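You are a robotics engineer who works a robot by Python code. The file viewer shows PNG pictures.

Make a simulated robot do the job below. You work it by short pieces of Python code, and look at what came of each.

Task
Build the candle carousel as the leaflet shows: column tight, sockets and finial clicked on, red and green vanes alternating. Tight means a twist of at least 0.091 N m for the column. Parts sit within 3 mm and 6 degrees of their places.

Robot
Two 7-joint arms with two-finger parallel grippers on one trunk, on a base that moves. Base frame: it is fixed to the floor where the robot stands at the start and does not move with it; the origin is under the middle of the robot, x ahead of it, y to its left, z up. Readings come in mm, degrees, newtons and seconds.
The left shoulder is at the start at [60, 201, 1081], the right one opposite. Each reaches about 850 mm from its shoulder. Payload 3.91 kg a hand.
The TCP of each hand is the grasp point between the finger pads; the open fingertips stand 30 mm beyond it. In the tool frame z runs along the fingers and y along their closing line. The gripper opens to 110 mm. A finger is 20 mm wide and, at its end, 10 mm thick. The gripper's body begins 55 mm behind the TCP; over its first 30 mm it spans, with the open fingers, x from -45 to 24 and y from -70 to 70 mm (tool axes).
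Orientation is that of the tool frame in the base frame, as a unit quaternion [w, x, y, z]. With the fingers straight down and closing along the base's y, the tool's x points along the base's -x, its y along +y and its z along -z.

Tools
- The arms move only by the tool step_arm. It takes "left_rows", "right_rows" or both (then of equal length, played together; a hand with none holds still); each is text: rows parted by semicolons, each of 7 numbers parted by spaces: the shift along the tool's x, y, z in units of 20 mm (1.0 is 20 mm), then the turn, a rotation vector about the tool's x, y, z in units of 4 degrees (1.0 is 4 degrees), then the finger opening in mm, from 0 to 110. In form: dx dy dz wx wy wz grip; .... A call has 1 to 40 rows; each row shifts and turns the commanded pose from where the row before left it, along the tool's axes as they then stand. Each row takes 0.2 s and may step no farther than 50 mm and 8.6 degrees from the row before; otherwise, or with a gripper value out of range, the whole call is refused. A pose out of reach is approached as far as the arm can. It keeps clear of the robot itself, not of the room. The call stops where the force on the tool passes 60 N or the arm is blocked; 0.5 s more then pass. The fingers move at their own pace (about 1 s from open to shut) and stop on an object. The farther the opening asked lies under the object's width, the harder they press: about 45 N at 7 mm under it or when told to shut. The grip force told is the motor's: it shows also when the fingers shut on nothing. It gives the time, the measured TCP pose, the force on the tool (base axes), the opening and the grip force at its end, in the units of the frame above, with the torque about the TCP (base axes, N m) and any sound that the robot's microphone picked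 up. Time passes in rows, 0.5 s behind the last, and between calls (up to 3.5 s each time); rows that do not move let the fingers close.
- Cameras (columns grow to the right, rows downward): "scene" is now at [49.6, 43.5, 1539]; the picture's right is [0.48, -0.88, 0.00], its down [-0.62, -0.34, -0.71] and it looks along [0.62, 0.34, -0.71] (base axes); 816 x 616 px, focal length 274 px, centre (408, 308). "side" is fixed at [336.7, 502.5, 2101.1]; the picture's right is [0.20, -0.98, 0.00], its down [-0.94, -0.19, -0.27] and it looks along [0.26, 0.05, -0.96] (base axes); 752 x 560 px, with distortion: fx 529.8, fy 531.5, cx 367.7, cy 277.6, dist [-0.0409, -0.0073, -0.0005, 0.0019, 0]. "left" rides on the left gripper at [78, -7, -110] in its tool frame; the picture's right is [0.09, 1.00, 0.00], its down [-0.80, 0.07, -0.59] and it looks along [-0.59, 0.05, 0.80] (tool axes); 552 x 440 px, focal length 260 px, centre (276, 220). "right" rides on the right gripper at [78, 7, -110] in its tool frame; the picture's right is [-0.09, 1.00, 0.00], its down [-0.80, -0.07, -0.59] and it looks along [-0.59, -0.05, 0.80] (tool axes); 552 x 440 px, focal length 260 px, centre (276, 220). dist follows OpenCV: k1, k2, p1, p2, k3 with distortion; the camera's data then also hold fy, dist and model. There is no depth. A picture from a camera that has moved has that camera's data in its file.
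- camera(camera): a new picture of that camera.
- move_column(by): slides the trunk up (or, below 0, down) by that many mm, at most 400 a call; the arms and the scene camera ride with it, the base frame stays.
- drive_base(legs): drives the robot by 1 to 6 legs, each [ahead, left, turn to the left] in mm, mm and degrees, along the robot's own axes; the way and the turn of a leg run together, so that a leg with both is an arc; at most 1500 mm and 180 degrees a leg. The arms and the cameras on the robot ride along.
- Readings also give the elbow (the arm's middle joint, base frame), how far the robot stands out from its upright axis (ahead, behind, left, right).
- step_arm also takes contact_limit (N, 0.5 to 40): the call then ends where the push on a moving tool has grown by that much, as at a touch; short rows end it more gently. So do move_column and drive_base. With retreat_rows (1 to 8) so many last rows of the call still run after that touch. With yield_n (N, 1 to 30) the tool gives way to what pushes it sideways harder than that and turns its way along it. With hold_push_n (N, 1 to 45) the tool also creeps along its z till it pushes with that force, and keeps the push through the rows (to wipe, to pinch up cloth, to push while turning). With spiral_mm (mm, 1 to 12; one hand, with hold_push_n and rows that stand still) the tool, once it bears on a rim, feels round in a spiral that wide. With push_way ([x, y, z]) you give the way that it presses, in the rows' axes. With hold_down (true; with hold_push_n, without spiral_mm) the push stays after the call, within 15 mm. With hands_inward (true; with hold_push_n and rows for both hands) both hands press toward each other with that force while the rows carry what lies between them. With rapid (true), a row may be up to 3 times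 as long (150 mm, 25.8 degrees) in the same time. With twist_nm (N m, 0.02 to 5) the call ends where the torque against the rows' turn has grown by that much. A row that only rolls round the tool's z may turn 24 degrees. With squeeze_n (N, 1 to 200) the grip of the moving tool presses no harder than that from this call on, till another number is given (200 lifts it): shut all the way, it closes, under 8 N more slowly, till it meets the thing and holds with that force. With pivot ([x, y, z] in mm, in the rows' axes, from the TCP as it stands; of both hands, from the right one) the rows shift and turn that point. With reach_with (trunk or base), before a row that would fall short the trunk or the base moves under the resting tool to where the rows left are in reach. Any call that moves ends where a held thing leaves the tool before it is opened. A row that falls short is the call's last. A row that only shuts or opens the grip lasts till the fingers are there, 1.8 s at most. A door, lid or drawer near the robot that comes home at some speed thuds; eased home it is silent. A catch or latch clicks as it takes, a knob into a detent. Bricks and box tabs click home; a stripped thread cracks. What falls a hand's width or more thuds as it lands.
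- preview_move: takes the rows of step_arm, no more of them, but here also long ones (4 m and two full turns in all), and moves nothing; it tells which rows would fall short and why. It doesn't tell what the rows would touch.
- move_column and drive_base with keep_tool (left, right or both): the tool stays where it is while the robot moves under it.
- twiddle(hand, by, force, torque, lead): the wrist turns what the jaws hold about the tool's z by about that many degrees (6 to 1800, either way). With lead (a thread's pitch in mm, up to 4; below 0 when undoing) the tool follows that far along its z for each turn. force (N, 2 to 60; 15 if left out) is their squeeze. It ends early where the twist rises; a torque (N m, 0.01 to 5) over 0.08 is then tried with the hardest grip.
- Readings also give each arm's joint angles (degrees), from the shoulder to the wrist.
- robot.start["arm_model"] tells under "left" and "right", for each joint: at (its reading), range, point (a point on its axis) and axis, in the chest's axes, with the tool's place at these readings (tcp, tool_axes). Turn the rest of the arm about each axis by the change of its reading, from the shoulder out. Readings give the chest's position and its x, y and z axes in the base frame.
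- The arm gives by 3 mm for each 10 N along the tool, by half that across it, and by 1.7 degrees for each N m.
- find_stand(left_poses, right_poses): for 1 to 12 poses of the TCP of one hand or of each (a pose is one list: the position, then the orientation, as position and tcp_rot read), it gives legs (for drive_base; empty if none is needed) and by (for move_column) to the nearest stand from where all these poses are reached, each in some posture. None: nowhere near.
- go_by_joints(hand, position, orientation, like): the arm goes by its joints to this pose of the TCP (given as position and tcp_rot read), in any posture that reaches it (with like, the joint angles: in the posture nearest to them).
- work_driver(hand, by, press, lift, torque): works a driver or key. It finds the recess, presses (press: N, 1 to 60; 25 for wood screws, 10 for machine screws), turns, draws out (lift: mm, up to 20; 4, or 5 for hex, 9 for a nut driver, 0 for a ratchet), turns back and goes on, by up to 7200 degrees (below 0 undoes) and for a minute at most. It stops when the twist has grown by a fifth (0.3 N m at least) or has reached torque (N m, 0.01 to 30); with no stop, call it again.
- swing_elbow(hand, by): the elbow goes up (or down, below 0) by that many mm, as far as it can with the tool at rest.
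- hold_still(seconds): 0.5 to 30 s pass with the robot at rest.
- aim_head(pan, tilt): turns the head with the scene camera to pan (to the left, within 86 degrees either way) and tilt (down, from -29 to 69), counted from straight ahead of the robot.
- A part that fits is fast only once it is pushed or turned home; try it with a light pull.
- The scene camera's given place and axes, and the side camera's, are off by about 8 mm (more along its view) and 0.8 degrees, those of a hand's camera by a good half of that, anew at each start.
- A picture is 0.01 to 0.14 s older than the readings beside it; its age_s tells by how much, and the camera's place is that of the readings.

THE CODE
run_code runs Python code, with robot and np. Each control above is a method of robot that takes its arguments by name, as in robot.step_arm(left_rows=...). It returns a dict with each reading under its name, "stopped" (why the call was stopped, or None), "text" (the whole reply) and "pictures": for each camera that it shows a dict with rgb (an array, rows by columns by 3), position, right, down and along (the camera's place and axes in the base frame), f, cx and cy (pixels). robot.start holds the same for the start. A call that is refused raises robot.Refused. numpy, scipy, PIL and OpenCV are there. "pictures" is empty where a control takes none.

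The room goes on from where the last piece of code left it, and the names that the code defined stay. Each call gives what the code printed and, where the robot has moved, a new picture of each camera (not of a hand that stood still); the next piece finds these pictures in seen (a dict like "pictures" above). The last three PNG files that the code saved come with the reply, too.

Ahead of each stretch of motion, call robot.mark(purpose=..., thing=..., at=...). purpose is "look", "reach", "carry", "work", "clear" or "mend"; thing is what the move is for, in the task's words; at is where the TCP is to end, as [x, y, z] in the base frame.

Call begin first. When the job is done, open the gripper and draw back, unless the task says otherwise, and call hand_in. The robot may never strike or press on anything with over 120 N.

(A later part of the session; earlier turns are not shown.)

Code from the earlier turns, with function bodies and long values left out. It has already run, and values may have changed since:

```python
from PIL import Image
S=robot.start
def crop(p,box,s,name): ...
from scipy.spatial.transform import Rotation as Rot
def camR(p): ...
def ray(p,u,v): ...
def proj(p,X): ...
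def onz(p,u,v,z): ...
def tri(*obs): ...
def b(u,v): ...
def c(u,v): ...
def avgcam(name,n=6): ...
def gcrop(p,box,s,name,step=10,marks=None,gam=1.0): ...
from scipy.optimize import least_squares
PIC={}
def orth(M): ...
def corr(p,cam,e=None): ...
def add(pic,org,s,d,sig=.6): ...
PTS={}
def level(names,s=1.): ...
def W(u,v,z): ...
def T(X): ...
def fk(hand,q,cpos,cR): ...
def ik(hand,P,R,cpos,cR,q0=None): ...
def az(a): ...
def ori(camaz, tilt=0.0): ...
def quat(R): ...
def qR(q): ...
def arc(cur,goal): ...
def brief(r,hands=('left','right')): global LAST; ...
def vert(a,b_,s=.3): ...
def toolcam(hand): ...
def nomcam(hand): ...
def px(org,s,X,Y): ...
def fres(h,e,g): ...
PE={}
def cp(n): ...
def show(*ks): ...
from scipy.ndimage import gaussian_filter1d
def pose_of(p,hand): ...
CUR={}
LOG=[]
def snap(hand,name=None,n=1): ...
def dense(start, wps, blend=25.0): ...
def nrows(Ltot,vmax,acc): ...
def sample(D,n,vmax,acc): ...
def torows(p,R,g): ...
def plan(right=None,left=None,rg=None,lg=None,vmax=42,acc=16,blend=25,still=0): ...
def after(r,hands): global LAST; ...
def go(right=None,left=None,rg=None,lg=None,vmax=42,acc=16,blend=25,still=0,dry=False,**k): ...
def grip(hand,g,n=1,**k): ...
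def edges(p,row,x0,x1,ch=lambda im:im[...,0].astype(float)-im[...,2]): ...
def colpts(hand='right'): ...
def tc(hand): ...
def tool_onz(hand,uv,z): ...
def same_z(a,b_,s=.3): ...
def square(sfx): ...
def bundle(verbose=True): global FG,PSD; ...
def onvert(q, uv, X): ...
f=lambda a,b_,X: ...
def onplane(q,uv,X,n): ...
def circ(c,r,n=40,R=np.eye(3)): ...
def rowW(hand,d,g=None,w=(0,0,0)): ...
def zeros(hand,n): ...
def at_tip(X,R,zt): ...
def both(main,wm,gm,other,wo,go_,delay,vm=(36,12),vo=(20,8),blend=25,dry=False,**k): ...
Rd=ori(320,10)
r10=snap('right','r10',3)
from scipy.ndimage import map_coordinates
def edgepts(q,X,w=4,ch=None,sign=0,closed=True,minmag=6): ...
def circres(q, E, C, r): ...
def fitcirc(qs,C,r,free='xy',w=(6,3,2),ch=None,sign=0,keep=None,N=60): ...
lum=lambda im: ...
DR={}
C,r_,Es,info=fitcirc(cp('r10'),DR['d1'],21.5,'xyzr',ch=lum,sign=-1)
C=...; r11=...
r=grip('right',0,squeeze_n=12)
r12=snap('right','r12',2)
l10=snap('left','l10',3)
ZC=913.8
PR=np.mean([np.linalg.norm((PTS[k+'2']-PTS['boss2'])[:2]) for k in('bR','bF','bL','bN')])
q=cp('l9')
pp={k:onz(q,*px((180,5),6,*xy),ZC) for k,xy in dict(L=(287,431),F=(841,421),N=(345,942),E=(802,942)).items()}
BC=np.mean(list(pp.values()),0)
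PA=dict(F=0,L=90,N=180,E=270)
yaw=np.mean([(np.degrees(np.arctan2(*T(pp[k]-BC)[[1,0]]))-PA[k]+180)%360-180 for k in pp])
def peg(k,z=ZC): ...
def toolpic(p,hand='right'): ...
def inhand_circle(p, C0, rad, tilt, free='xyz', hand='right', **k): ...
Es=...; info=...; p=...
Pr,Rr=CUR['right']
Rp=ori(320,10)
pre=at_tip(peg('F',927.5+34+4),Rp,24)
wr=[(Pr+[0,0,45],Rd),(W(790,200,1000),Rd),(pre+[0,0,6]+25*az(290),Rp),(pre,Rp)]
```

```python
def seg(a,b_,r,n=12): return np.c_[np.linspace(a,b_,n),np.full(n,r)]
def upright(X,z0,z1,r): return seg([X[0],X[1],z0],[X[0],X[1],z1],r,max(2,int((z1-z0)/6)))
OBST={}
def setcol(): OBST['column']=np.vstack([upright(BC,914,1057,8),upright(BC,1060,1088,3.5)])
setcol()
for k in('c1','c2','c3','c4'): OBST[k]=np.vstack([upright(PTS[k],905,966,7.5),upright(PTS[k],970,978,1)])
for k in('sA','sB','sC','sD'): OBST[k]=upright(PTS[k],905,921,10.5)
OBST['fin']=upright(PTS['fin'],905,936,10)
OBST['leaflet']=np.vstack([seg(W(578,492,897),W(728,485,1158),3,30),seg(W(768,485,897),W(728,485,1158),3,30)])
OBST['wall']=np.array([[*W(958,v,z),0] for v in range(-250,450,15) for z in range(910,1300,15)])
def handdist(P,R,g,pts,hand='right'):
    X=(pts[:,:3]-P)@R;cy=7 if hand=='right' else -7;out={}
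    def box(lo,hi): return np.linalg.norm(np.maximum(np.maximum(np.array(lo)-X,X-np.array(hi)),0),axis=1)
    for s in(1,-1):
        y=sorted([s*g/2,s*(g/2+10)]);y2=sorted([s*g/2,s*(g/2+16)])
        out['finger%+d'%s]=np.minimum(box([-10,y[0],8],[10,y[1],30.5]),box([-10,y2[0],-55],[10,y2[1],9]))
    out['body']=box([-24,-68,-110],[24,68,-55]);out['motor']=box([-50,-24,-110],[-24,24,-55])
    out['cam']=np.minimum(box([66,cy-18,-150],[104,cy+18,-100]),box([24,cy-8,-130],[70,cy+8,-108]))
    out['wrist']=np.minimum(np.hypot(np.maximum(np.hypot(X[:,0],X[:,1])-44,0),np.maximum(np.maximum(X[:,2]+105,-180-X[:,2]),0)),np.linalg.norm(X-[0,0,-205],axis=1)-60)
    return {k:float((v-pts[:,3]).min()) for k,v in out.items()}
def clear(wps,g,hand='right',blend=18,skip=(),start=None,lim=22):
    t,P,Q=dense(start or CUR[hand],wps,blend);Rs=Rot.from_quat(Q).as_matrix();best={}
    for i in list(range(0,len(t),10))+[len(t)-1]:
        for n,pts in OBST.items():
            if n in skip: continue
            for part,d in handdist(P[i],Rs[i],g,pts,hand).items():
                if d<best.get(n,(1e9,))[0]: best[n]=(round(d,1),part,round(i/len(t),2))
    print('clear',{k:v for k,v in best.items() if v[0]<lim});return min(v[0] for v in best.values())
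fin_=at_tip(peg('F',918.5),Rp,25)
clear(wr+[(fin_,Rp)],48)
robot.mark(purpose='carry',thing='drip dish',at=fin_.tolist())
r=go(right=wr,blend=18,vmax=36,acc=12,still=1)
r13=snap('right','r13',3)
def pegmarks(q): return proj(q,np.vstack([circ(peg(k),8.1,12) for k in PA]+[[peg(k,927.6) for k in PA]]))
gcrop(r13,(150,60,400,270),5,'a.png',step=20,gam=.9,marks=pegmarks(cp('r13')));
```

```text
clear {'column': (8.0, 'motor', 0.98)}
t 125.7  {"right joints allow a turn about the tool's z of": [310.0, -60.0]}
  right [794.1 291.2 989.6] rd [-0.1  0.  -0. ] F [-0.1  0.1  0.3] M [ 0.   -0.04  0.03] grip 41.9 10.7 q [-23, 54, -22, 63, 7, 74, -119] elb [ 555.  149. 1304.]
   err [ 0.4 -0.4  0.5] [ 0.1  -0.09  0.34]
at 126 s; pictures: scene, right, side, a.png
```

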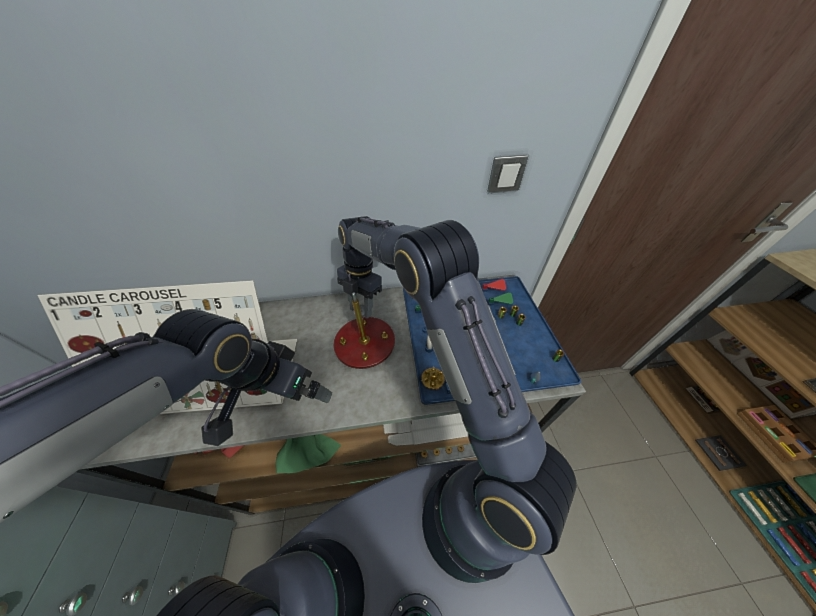

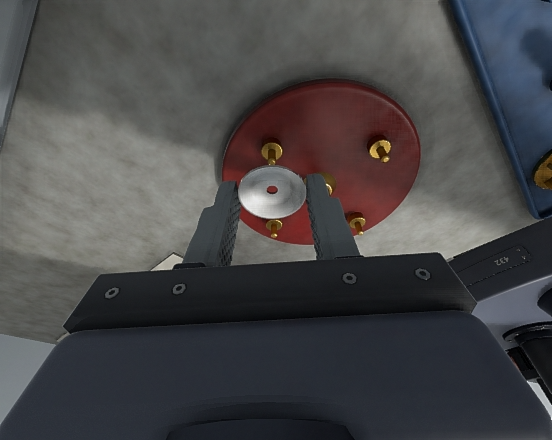

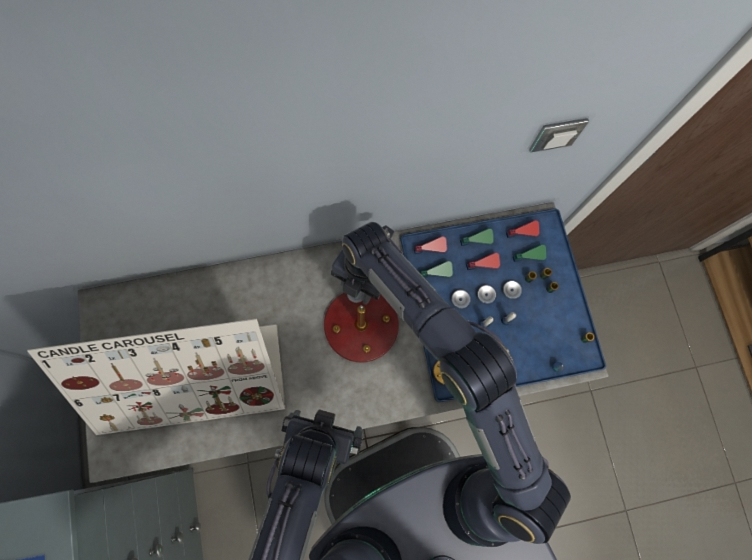

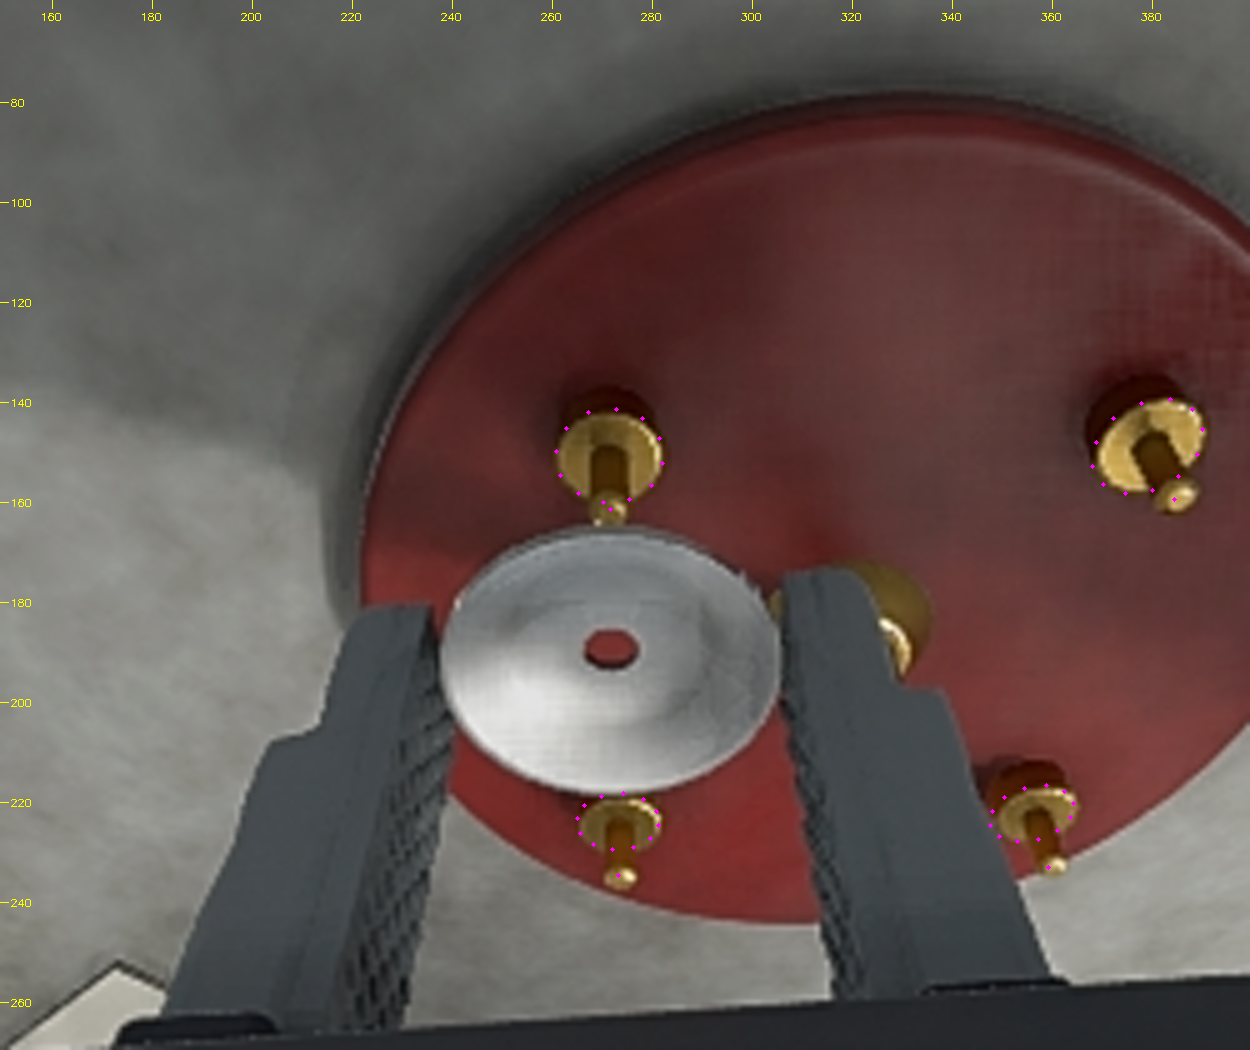

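```python
grn=lambda im:im[...,1]
def fitbase(q,keys='FLNE',rad=8.1,z=None,zsd=1.0,ch=grn,w=(3,2,1.5),verbose=True):
    z=ZC if z is None else z
    if not isinstance(keys,dict): keys={k:(rad,z,ch) for k in keys}
    x=np.zeros(4)
    def ctr(k,x):
        X=BC+PR*az(PA[k]+yaw+x[3]);X[2]=keys[k][1];return X+x[:3]
    for ww in w:
        Es={k:edgepts(q,circ(ctr(k,x),keys[k][0],40),ww,keys[k][2],-1)[0] for k in keys}
        f=lambda x:np.r_[np.concatenate([circres(q,E,ctr(k,x),keys[k][0]) for k,E in Es.items() if len(E)]),]
        s=least_squares(lambda x:np.r_[f(x),x[2]/zsd*1.0,x[3]/.5],x,loss='cauchy',f_scale=.5 if ww<3 else 1.);x=s.x
    if verbose: print('base fit',T(x[:3]).round(2),round(x[3],2),int((np.abs(f(x))<.7).sum()),np.median(np.abs(f(x))).round(2))
    def pg(k,z_):
        X=BC+PR*az(PA[k]+yaw+x[3]);X[2]=z_;return X+x[:3]
    return pg,Es
pg,Es=fitbase(cp('r13'))
Ct,_,E2,info=inhand_circle(r13,[.3,0,25],21.2,10,ch=lambda im:im[...,2],sign=-1,w=(3,2));print(Ct,info)
gcrop(r13,(150,60,400,270),5,'a.png',step=20,gam=.9,marks=np.vstack(list(Es.values())+E2))
def offs(Ct,X):
    P,R=CUR['right'];return X-(P+R@Ct)
print(T(offs(Ct,pg('F',927.6))))
```

```text
base fit [-0.18 -0.32  0.84] 0.41 114 0.25
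[-0.37  0.03 26.24] (54, 0.24)
[ -0.04  -0.02 -35.42]
at 126 s; pictures: a.png
```

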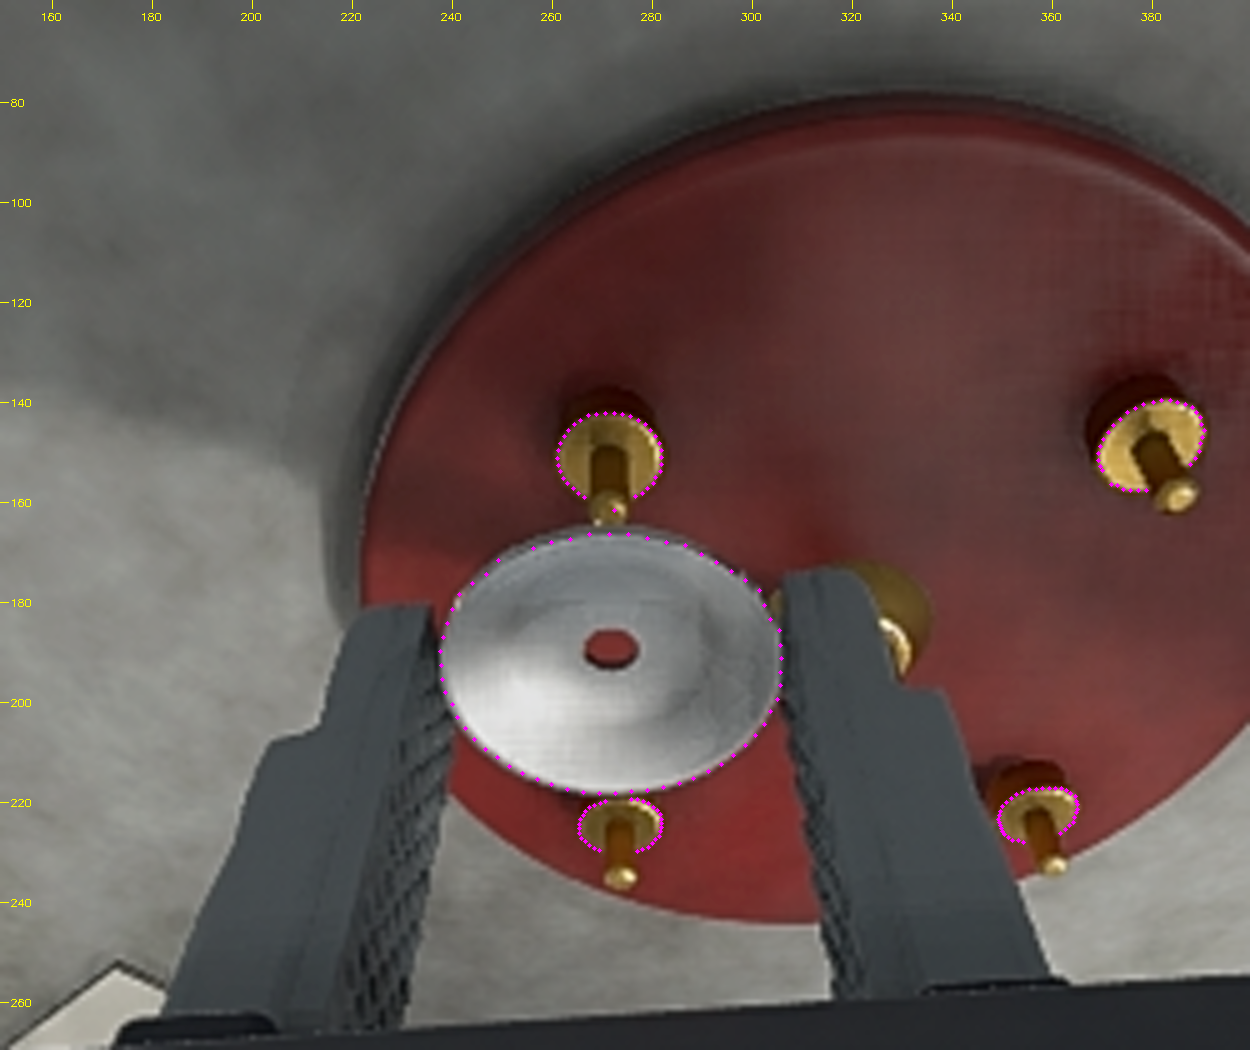

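```python
def rel(hand,d,vmax=14,acc=6,still=0,**k):
    P,R=CUR[hand];return go(**{hand:[(P+np.array(d,float),R)]},vmax=vmax,acc=acc,still=still,**k)
def guard(hand,dist,lat=(0,0,0),lim=2.5,step=2.5,**k):
    n=int(np.ceil(dist/step));rows=[rowW(hand,np.array([0,0,-dist/n])+(np.array(lat) if i==0 else 0)) for i in range(n)]
    z0=CUR[hand][0][2];r=robot.step_arm(**{hand+'_rows':'; '.join(rows)},contact_limit=lim,**k);after(r,[hand]);print('   sank',round(z0-CUR[hand][0][2],1),'of',dist);return r
def after(r,hands):
    global LAST;LAST=r
    for h in hands:
        snap(h);LOG.append((h,CUR[h][0].copy(),np.array(r[h+'_position'])))
    ex={k:v for k,v in r.items() if k not in S and k!='pictures' and 'allow a turn' not in k and not k.startswith('stopped') and not('mean force' in k and k.split('_')[0] not in hands)}
    print('t',r['time'],'STOP '+str(r['stopped'])[:110] if r['stopped'] else '',ex or '')
    for h in hands:
        P,R=CUR[h]
        print(' ',h,T(P).round(1),'rd',T(np.array(r[h+'_position'])-P).round(1),'F',T(r[h+'_contact_force']).round(1),'grip',r[h+'_grip_width'],r[h+'_gripper_force'],'q',np.round(r[h+'_joint angles']).astype(int).tolist(),'elb',T(r[h+'_elbow']).round())
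Ct=np.array([0,.05,25.6]);d=offs(Ct,pg('F',927.6));print(T(d))
r=rel('right',d+[0,0,8])
r14=snap('right','r14',2);pg,Es=fitbase(cp('r14'),'LNE');d=offs(Ct,pg('F',927.6));print(T(d))
if np.hypot(*d[:2])<1.5:
    r=guard('right',-d[2]+13.8-4.5+1.5,lat=[d[0]*.6,d[1]*.6,0])
r15=snap('right','r15',2)
im=np.hstack([gcrop(p,(215,140,335,250),6,None,step=20,gam=.9) for p in(r14,r15)]);Image.fromarray(im).save('a.png')
```

```text
[ -0.39   0.31 -35.98]
t 127.0  
  right [792.5 291.  959.1] rd [ 0.4  0.1 -1.3] F [-0.5 -0.7 -0.1] grip 41.9 10.6 q [-22, 56, -23, 65, 9, 70, -120] elb [ 562.  155. 1297.]
   err [-1.2 -0.5 -2.5] [-0.06  0.14  0.05]
base fit [-0.92 -2.17  1.55] 0.28 84 0.2
[ 0.5  -1.5  -4.77]
at 127 s; pictures: scene, right, side, a.png
```

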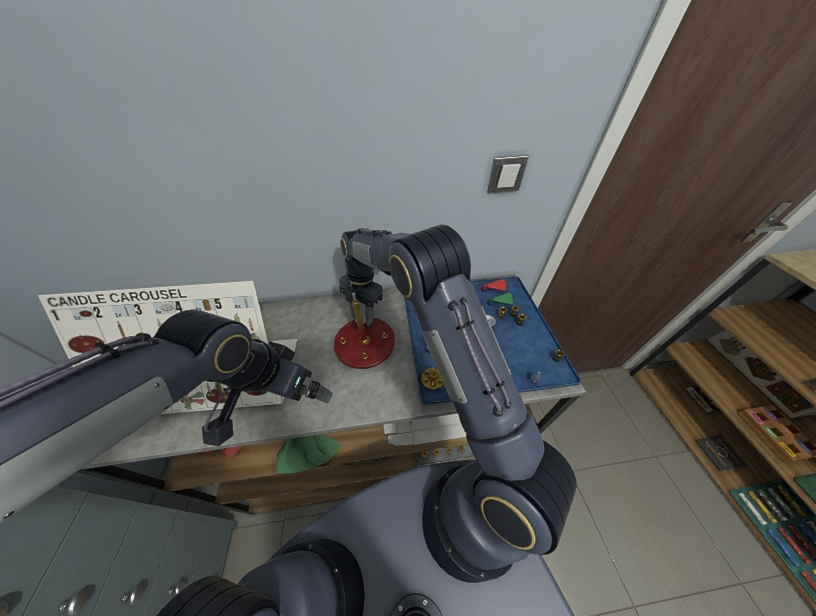

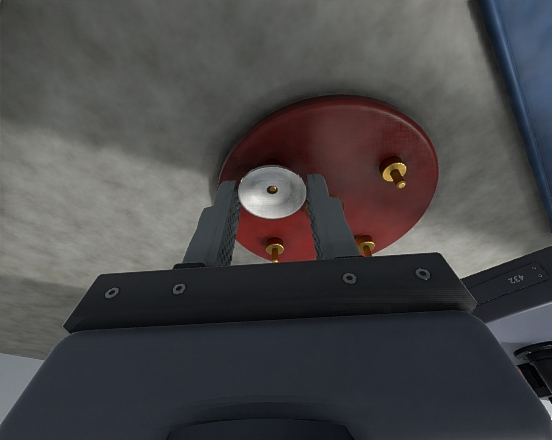

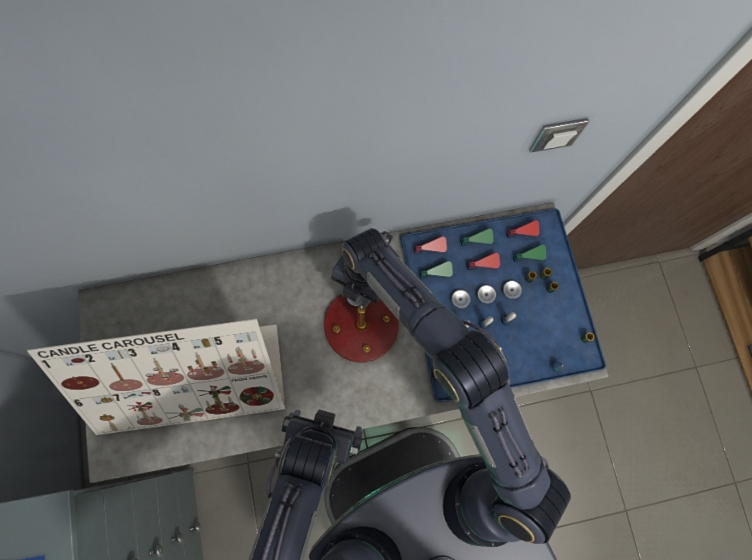

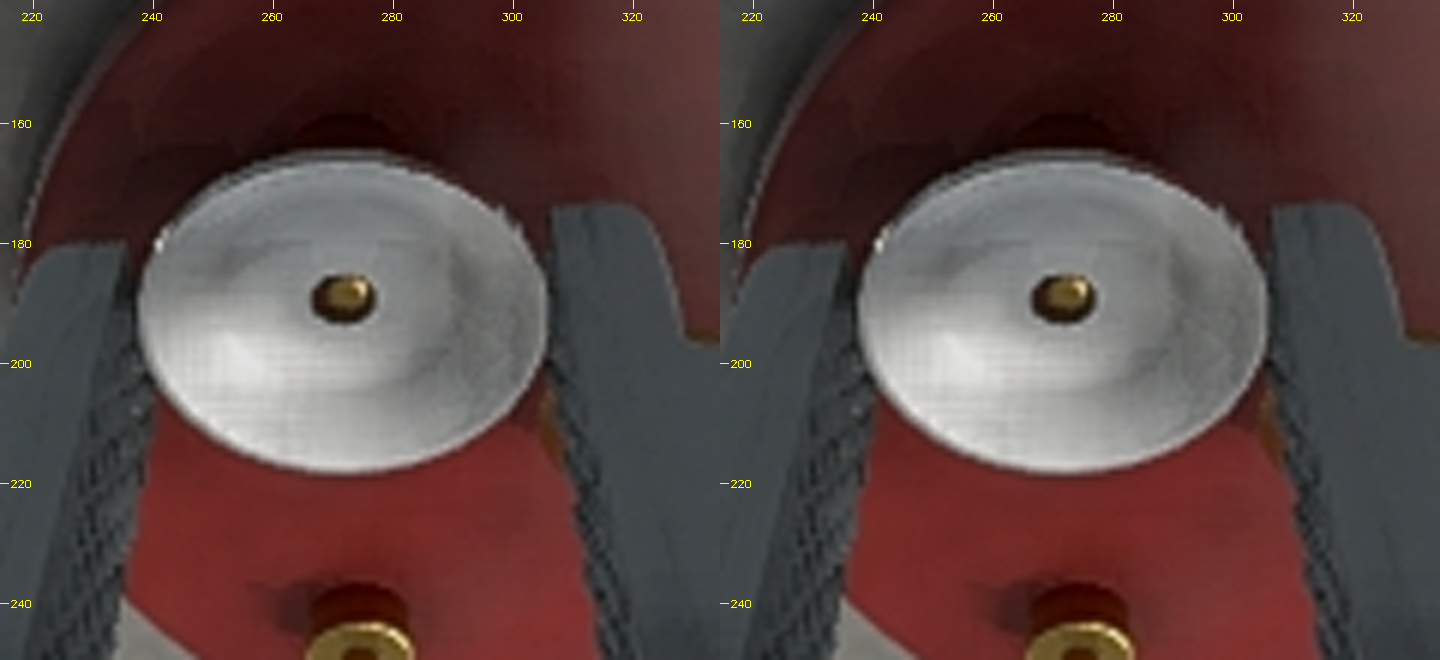

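```python
r=guard('right',15,lat=W(.15,-.8,0))
r15=snap('right','r15',2)
gcrop(r15,(215,140,335,250),7,'a.png',step=20,gam=.9);
```

```text
t 128.8 STOP stopped in row 6 (right hand): the force on the tool changed by as much as was asked; the commanded pose now l 
  right [792.2 289.8 948.5] rd [ 1.2  0.4 -3.8] F [ 0.1  1.1 -0.3] grip 41.8 10.8 q [-22, 57, -23, 65, 9, 68, -121] elb [ 564.  154. 1292.]
   sank 10.6 of 15
at 129 s; pictures: scene, right, side, a.png
```

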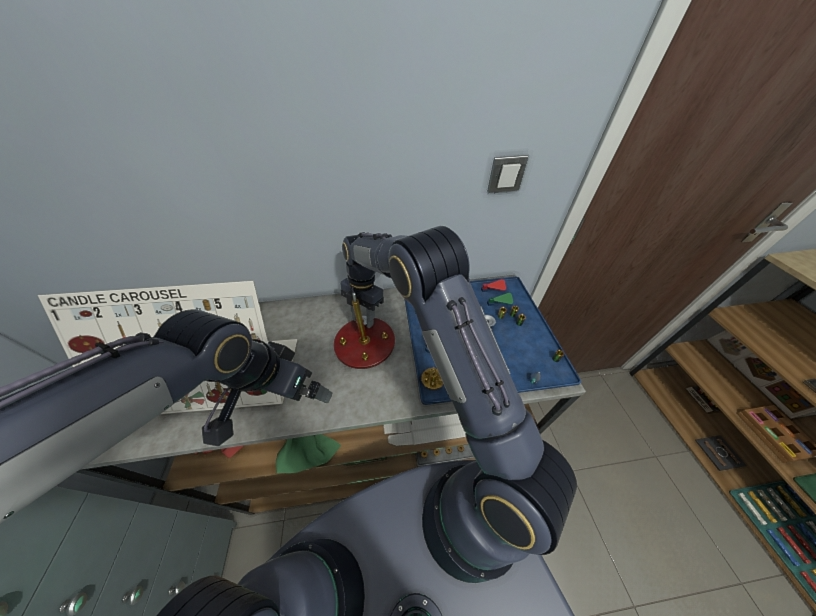

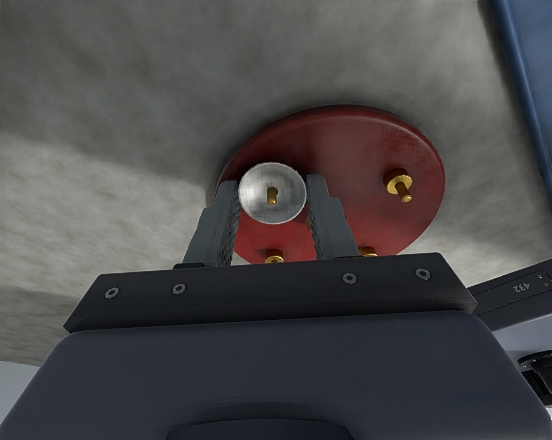

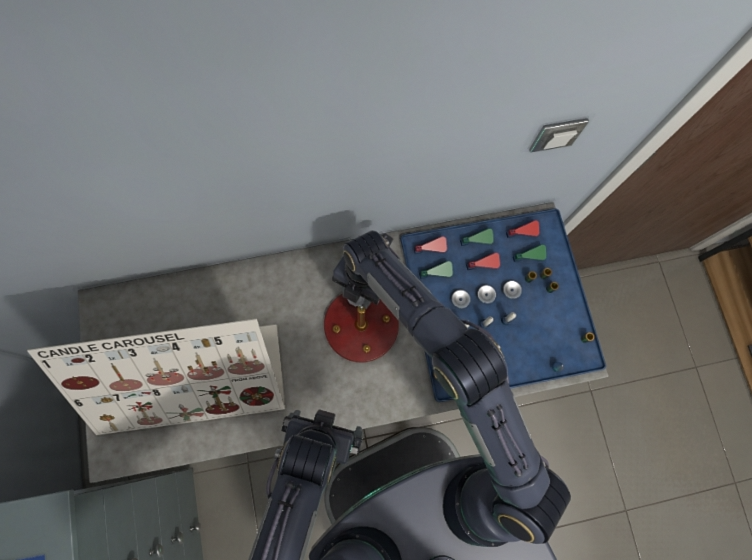

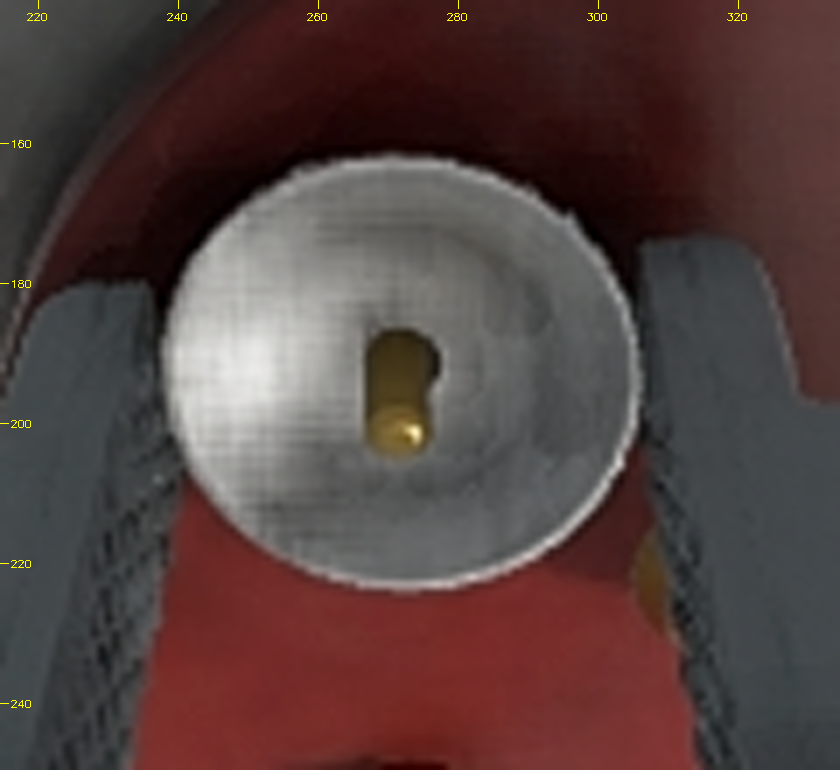

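```python
robot.mark(purpose='clear',thing='drip dish',at=CUR['right'][0].tolist())
r=grip('right',54)
r16=snap('right','r16',2)
q=cp('r16');pg,Es=fitbase(q,'LE')
C,r_,Es,info=fitcirc(q,pg('F',918.5),21.2,'xyz',ch=lambda im:im[...,2],sign=-1,w=(5,3,2));print(T(C-pg('F',ZC)),info,'in tool',CUR['right'][1].T@(C-CUR['right'][0]))
gcrop(r16,(215,140,335,250),7,'a.png',step=20,gam=.9,marks=proj(q,circ(C,21.2,24)));
```

```text
t 129.5  {'right_mean force': [-0.59, 0.49, -0.01]}
  right [794.1 288.9 948.7] rd [ 0.2  1.5 -1.6] F [ 0.4 -0.2 -0.2] grip 53.9 0.0 q [-22, 57, -23, 65, 9, 68, -121] elb [ 563.  157. 1290.]
base fit [-1.05 -1.27  2.11] 0.1 44 0.21
[-0.89  0.62  5.87] (60, 0.13) in tool [-2.57 -0.13 27.74]
at 129 s; pictures: scene, right, side, a.png
```

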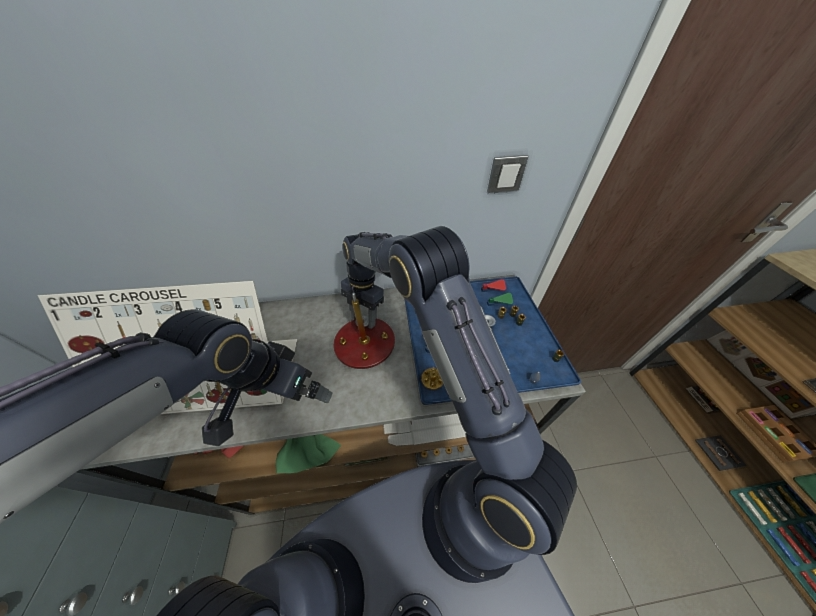

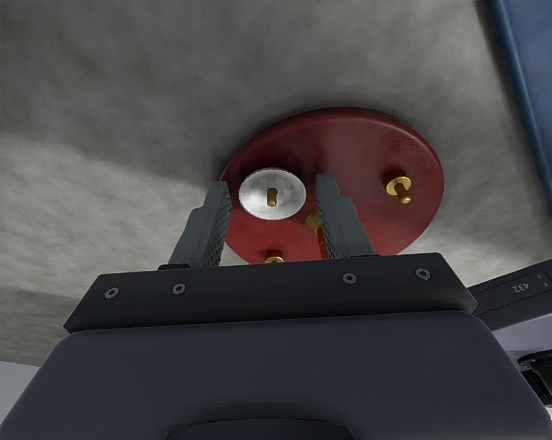

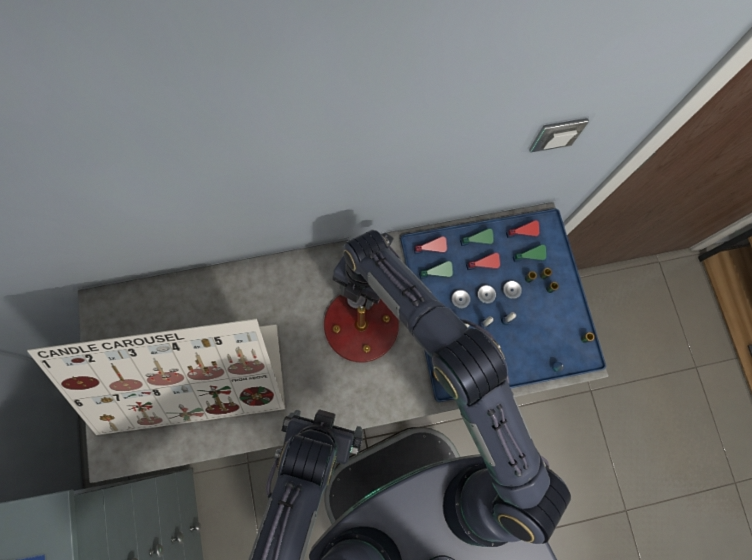

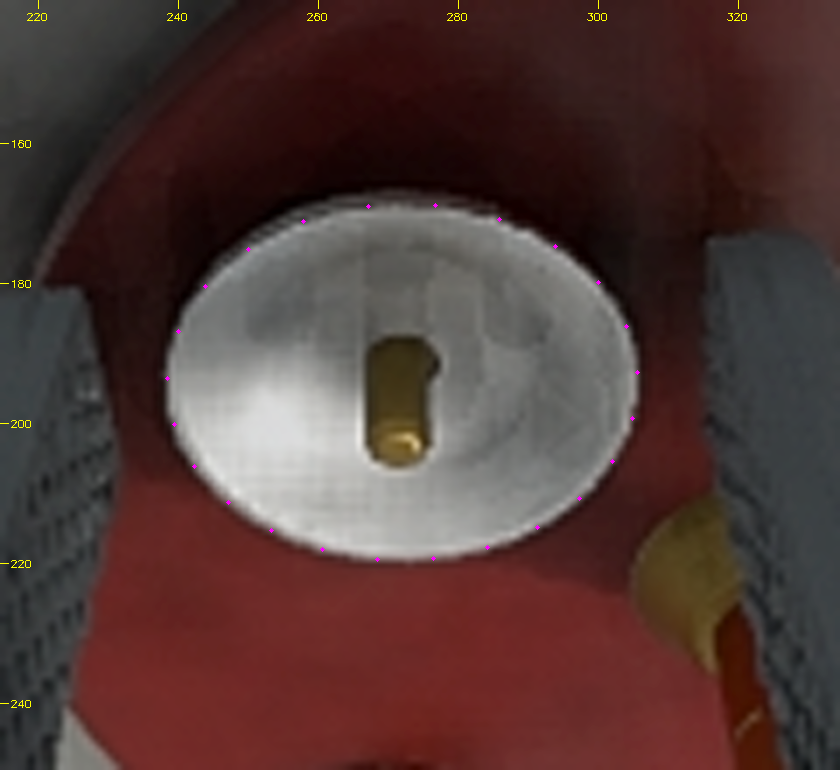

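```python
blu=lambda im:im[...,2]
for PR in(57.66,58.0,58.3):
    print('PR',PR)
    for n,keys in(('r13','FLNE'),('r13','LNE'),('r14','LNE'),('r15','LE'),('r16','LE')):
        q=cp(n);P,R=pose_of(PIC[n][1],'right');pg,Es=fitbase(q,keys,zsd=5,verbose=False)
        d=pg('F',ZC)-(P+R@Ct);print('  ',n,keys,'toward cam %.2f right %.2f down %.2f'%(d@az(320),d@az(230),-d[2]),'dz',(pg('F',ZC)[2]-ZC).round(2),T(P).round(1))
q=cp('r16');C=fitcirc(q,C,21.2,'xyz',ch=blu,sign=-1,w=(2,))[0];P,R=pose_of(r16,'right');d=C-(P+R@Ct);print('dish',d@az(320),d@az(230),-d[2])
for h,P,Q in LOG[-6:]: print(T(P).round(1),T(Q).round(1))
print(LAST['chest position'],LAST['trunk travel left (down, up)'])
```

```text
PR 57.66
   r13 FLNE toward cam -0.44 right 0.02 down 49.71 dz 0.9 [794.1 291.2 989.6]
   r13 LNE toward cam -0.47 right 0.02 down 49.70 dz 0.92 [794.1 291.2 989.6]
   r14 LNE toward cam 1.38 right 0.82 down 18.54 dz 1.58 [792.5 291.  959.1]
   r15 LE toward cam -0.34 right -0.09 down 7.26 dz 2.25 [792.2 289.8 948.5]
   r16 LE toward cam -1.82 right -0.27 down 7.52 dz 2.13 [794.1 288.9 948.7]
PR 58.0
   r13 FLNE toward cam -0.94 right -0.02 down 50.62 dz -0.01 [794.1 291.2 989.6]
   r13 LNE toward cam -0.89 right 0.02 down 50.56 dz 0.06 [794.1 291.2 989.6]
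   r14 LNE toward cam 0.73 right 0.73 down 19.40 dz 0.72 [792.5 291.  959.1]
   r15 LE toward cam -0.85 right -0.10 down 7.99 dz 1.52 [792.2 289.8 948.5]
   r16 LE toward cam -2.30 right -0.27 down 8.23 dz 1.41 [794.1 288.9 948.7]
PR 58.3
   r13 FLNE toward cam -1.39 right -0.07 down 51.45 dz -0.83 [794.1 291.2 989.6]
   r13 LNE toward cam -1.37 right -0.04 down 51.40 dz -0.78 [794.1 291.2 989.6]
   r14 LNE toward cam 0.06 right 0.65 down 20.22 dz -0.11 [792.5 291.  959.1]
   r15 LE toward cam -1.33 right -0.08 down 8.64 dz 0.87 [792.2 289.8 948.5]
   r16 LE toward cam -2.78 right -0.25 down 8.89 dz 0.75 [794.1 288.9 948.7]
dish -2.906358245147622 -0.1675123242412201 1.655580760104158
[749.2 115.4 938.2] [748.3 116.4 936.7]
[748.4 116.2 938.4] [748.3 116.3 936.7]
[794.1 291.2 989.6] [794.  291.2 989.6]
[792.5 291.  959.1] [792.9 291.1 957.8]
[792.2 289.8 948.5] [793.3 290.2 944.7]
[794.1 288.9 948.7] [794.3 290.3 947.1]
[104.9, 296.8, 1080.3] [-524.0, 66.0]
at 129 s; pictures: none, as the robot has not moved
```

```python
PR=58.1
def addobst_disc(name,C,r,rr=2.5,n=16): OBST[name]=np.c_[circ(C,r-rr,n),np.full(n,rr)]
def rq(): return corr(snap('right',n=2),'right')
def pick_dish(k,Rg,wps,g=54):
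    C0=DR[k].copy();C0[2]=914.4
    pre=at_tip(C0+[0,0,32],Rg,25);fin=at_tip(C0,Rg,25)
    robot.mark(purpose='reach',thing='drip dish',at=fin.tolist())
    assert clear(wps+[(pre,Rg),(fin,Rg)],g)>2
    go(right=wps+[(pre,Rg)],rg=g,blend=18,vmax=40,acc=13)
    q=rq();C,_,Es,info=fitcirc(q,C0,21.2,'xyz',ch=blu,sign=-1,w=(6,3,2));print('dish',T(C-C0),info)
    assert info[0]>40 and np.linalg.norm(C-C0)<6
    go(right=[(at_tip(C,Rg,25),Rg)],vmax=14,acc=6)
    r=grip('right',0,squeeze_n=14)
    assert 40<r['right_grip_width']<44
def held_dish(p):
    Ct,_,E2,info=inhand_circle(p,[0,0,25],21.2,10,ch=blu,sign=-1,w=(4,2));print('in hand',Ct,info);return Ct
def carry_dish(k,Rp,wps):
    pre=at_tip(peg(k,927.6+32),Rp,25);fin=at_tip(peg(k,921),Rp,25)
    robot.mark(purpose='carry',thing='drip dish',at=fin.tolist())
    assert clear(wps+[(pre,Rp),(fin,Rp)],48)>3
    go(right=wps+[(pre,Rp)],blend=18,vmax=38,acc=12,still=2)
Pr,Rr=CUR['right']
Rg=ori(270,10)
pick_dish('d2',Rg,[(Pr+[0,0,42],Rr),(W(805,235,1010),ori(312,10)),(W(765,110,1012),ori(283,10))])
Ct=held_dish(snap('right'))
Pr,Rr=CUR['right']
carry_dish('E',Rg,[(Pr+[0,0,50],Rg),(W(738,190,1000),Rg)])
p=snap('right','r17',3);q=cp('r17');Ct=held_dish(p);pg,Es=fitbase(q,'ELN');d=offs(Ct,pg('E',927.6));print(T(d))
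gcrop(p,(150,60,400,270),5,'a.png',step=20,gam=.9,marks=np.vstack(list(Es.values())));
```

```text
clear {'column': (7.7, 'motor', 0.05), 'c2': (14.8, 'finger+1', 1.0), 'c3': (10.9, 'body', 1.0)}
t 132.7  
  right [744.6  52.1 970.8] rd [-0.8  0.7 -1.8] F [ 0.1 -0.6 -0.7] grip 53.9 0.0 q [-14, 32, -40, 96, 13, 53, -103] elb [ 499.   41. 1366.]
   err [-1.   1.4 -0.2] [-0.02  0.09  0.  ]
dish [ 0.8   0.52 -1.66] (59, 0.15)
t 133.8  
  right [746.5  51.2 939. ] rd [ 1.   1.1 -1. ] F [-1.4  0.   0.2] grip 53.9 0.1 q [-10, 35, -37, 97, 15, 49, -106] elb [ 521.   43. 1352.]
   err [ 0.1 -0.1  1.7] [0.08 0.24 0.03]
t 135.4  {'right_mean force': [0.07, -0.21, 0.06]}
  right [747.1  50.8 937.9] rd [0.3 1.9 0.4] F [-0.2  0.1 -0.3] grip 39.9 13.4 q [-10, 35, -37, 97, 15, 49, -106] elb [ 520.   43. 1354.]
Traceback (most recent call last):
  File "code46", line 25, in <module>
    pick_dish('d2',Rg,[(Pr+[0,0,42],Rr),(W(805,235,1010),ori(312,10)),(W(765,110,1012),ori(283,10))])
    ~~~~~~~~~^^^^^^^^^^^^^^^^^^^^^^^^^^^^^^^^^^^^^^^^^^^^^^^^^^^^^^^^^^^^^^^^^^^^^^^^^^^^^^^^^^^^^^^^
  File "code46", line 15, in pick_dish
    assert 40<r['right_grip_width']<44
           ^^^^^^^^^^^^^^^^^^^^^^^^^^^
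AssertionError
at 135 s; pictures: scene, right, side
```

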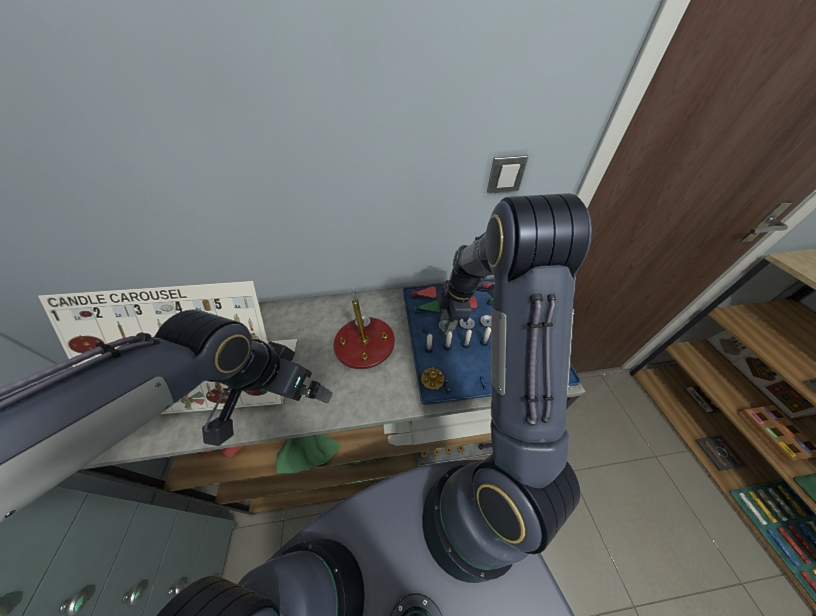

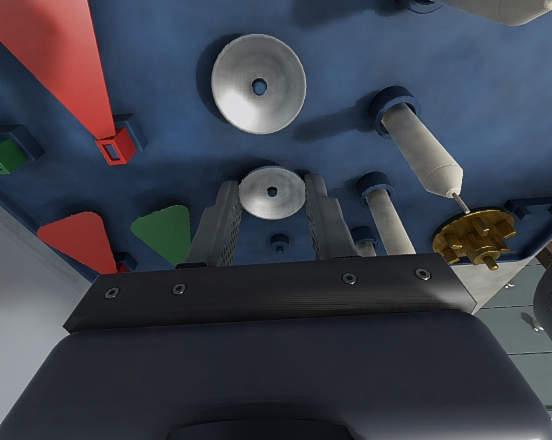

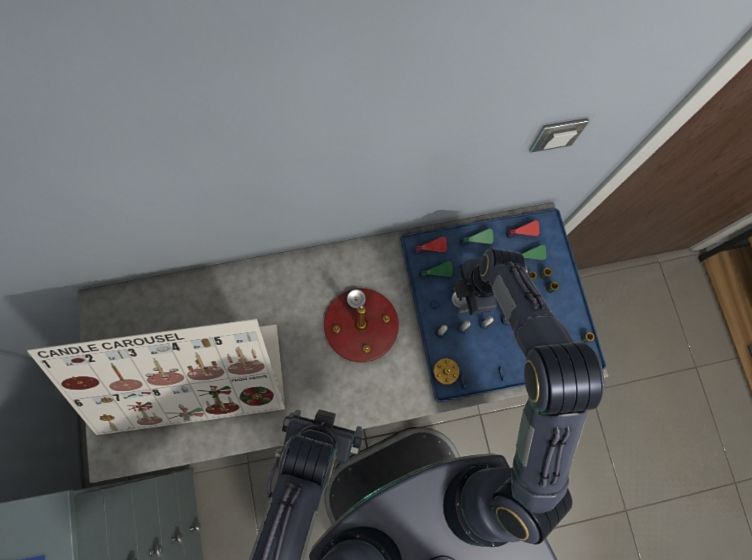

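```python
rv=snap('right','rv',3)
Ct=held_dish(rv)
Pr,Rr=CUR['right']
carry_dish('E',Rg,[(Pr+[0,0,55],Rg),(W(738,190,1004),Rg)])
p=snap('right','r17',3);q=cp('r17');Ct=held_dish(p);pg,Es=fitbase(q,'EN');d=offs(Ct,pg('E',927.6));print(T(d))
gcrop(p,(150,60,400,270),5,'a.png',step=20,gam=.9,marks=np.vstack(list(Es.values())));
gcrop(rv,(0,0,200,200),6,'b.png',step=20,gam=.8);
```

```text
in hand [-0.58  0.06 25.93] (44, 0.26)
clear {'column': (14.8, 'motor', 0.99), 'c1': (21.1, 'finger+1', 0.45), 'c2': (16.9, 'body', 0.0), 'c3': (10.0, 'body', 0.0)}
t 138.3  {'right_mean force': [0.0, 0.15, 0.02]}
  right [731.7 231.1 982.7] rd [ 1.6  2.6 -1.7] F [-0.5  0.4  0. ] grip 39.9 13.0 q [-33, 40, -36, 93, 14, 52, -80] elb [ 488.  124. 1366.]
   err [-1.9  0.1 -1.5] [-0.09 -0.08 -0.1 ]
in hand [ 1.18  0.26 23.72] (41, 0.44)
base fit [-1.93 -0.69  0.47] 0.48 55 0.11
[  0.66   0.59 -31.04]
at 138 s; pictures: scene, right, side, a.png, b.png
```

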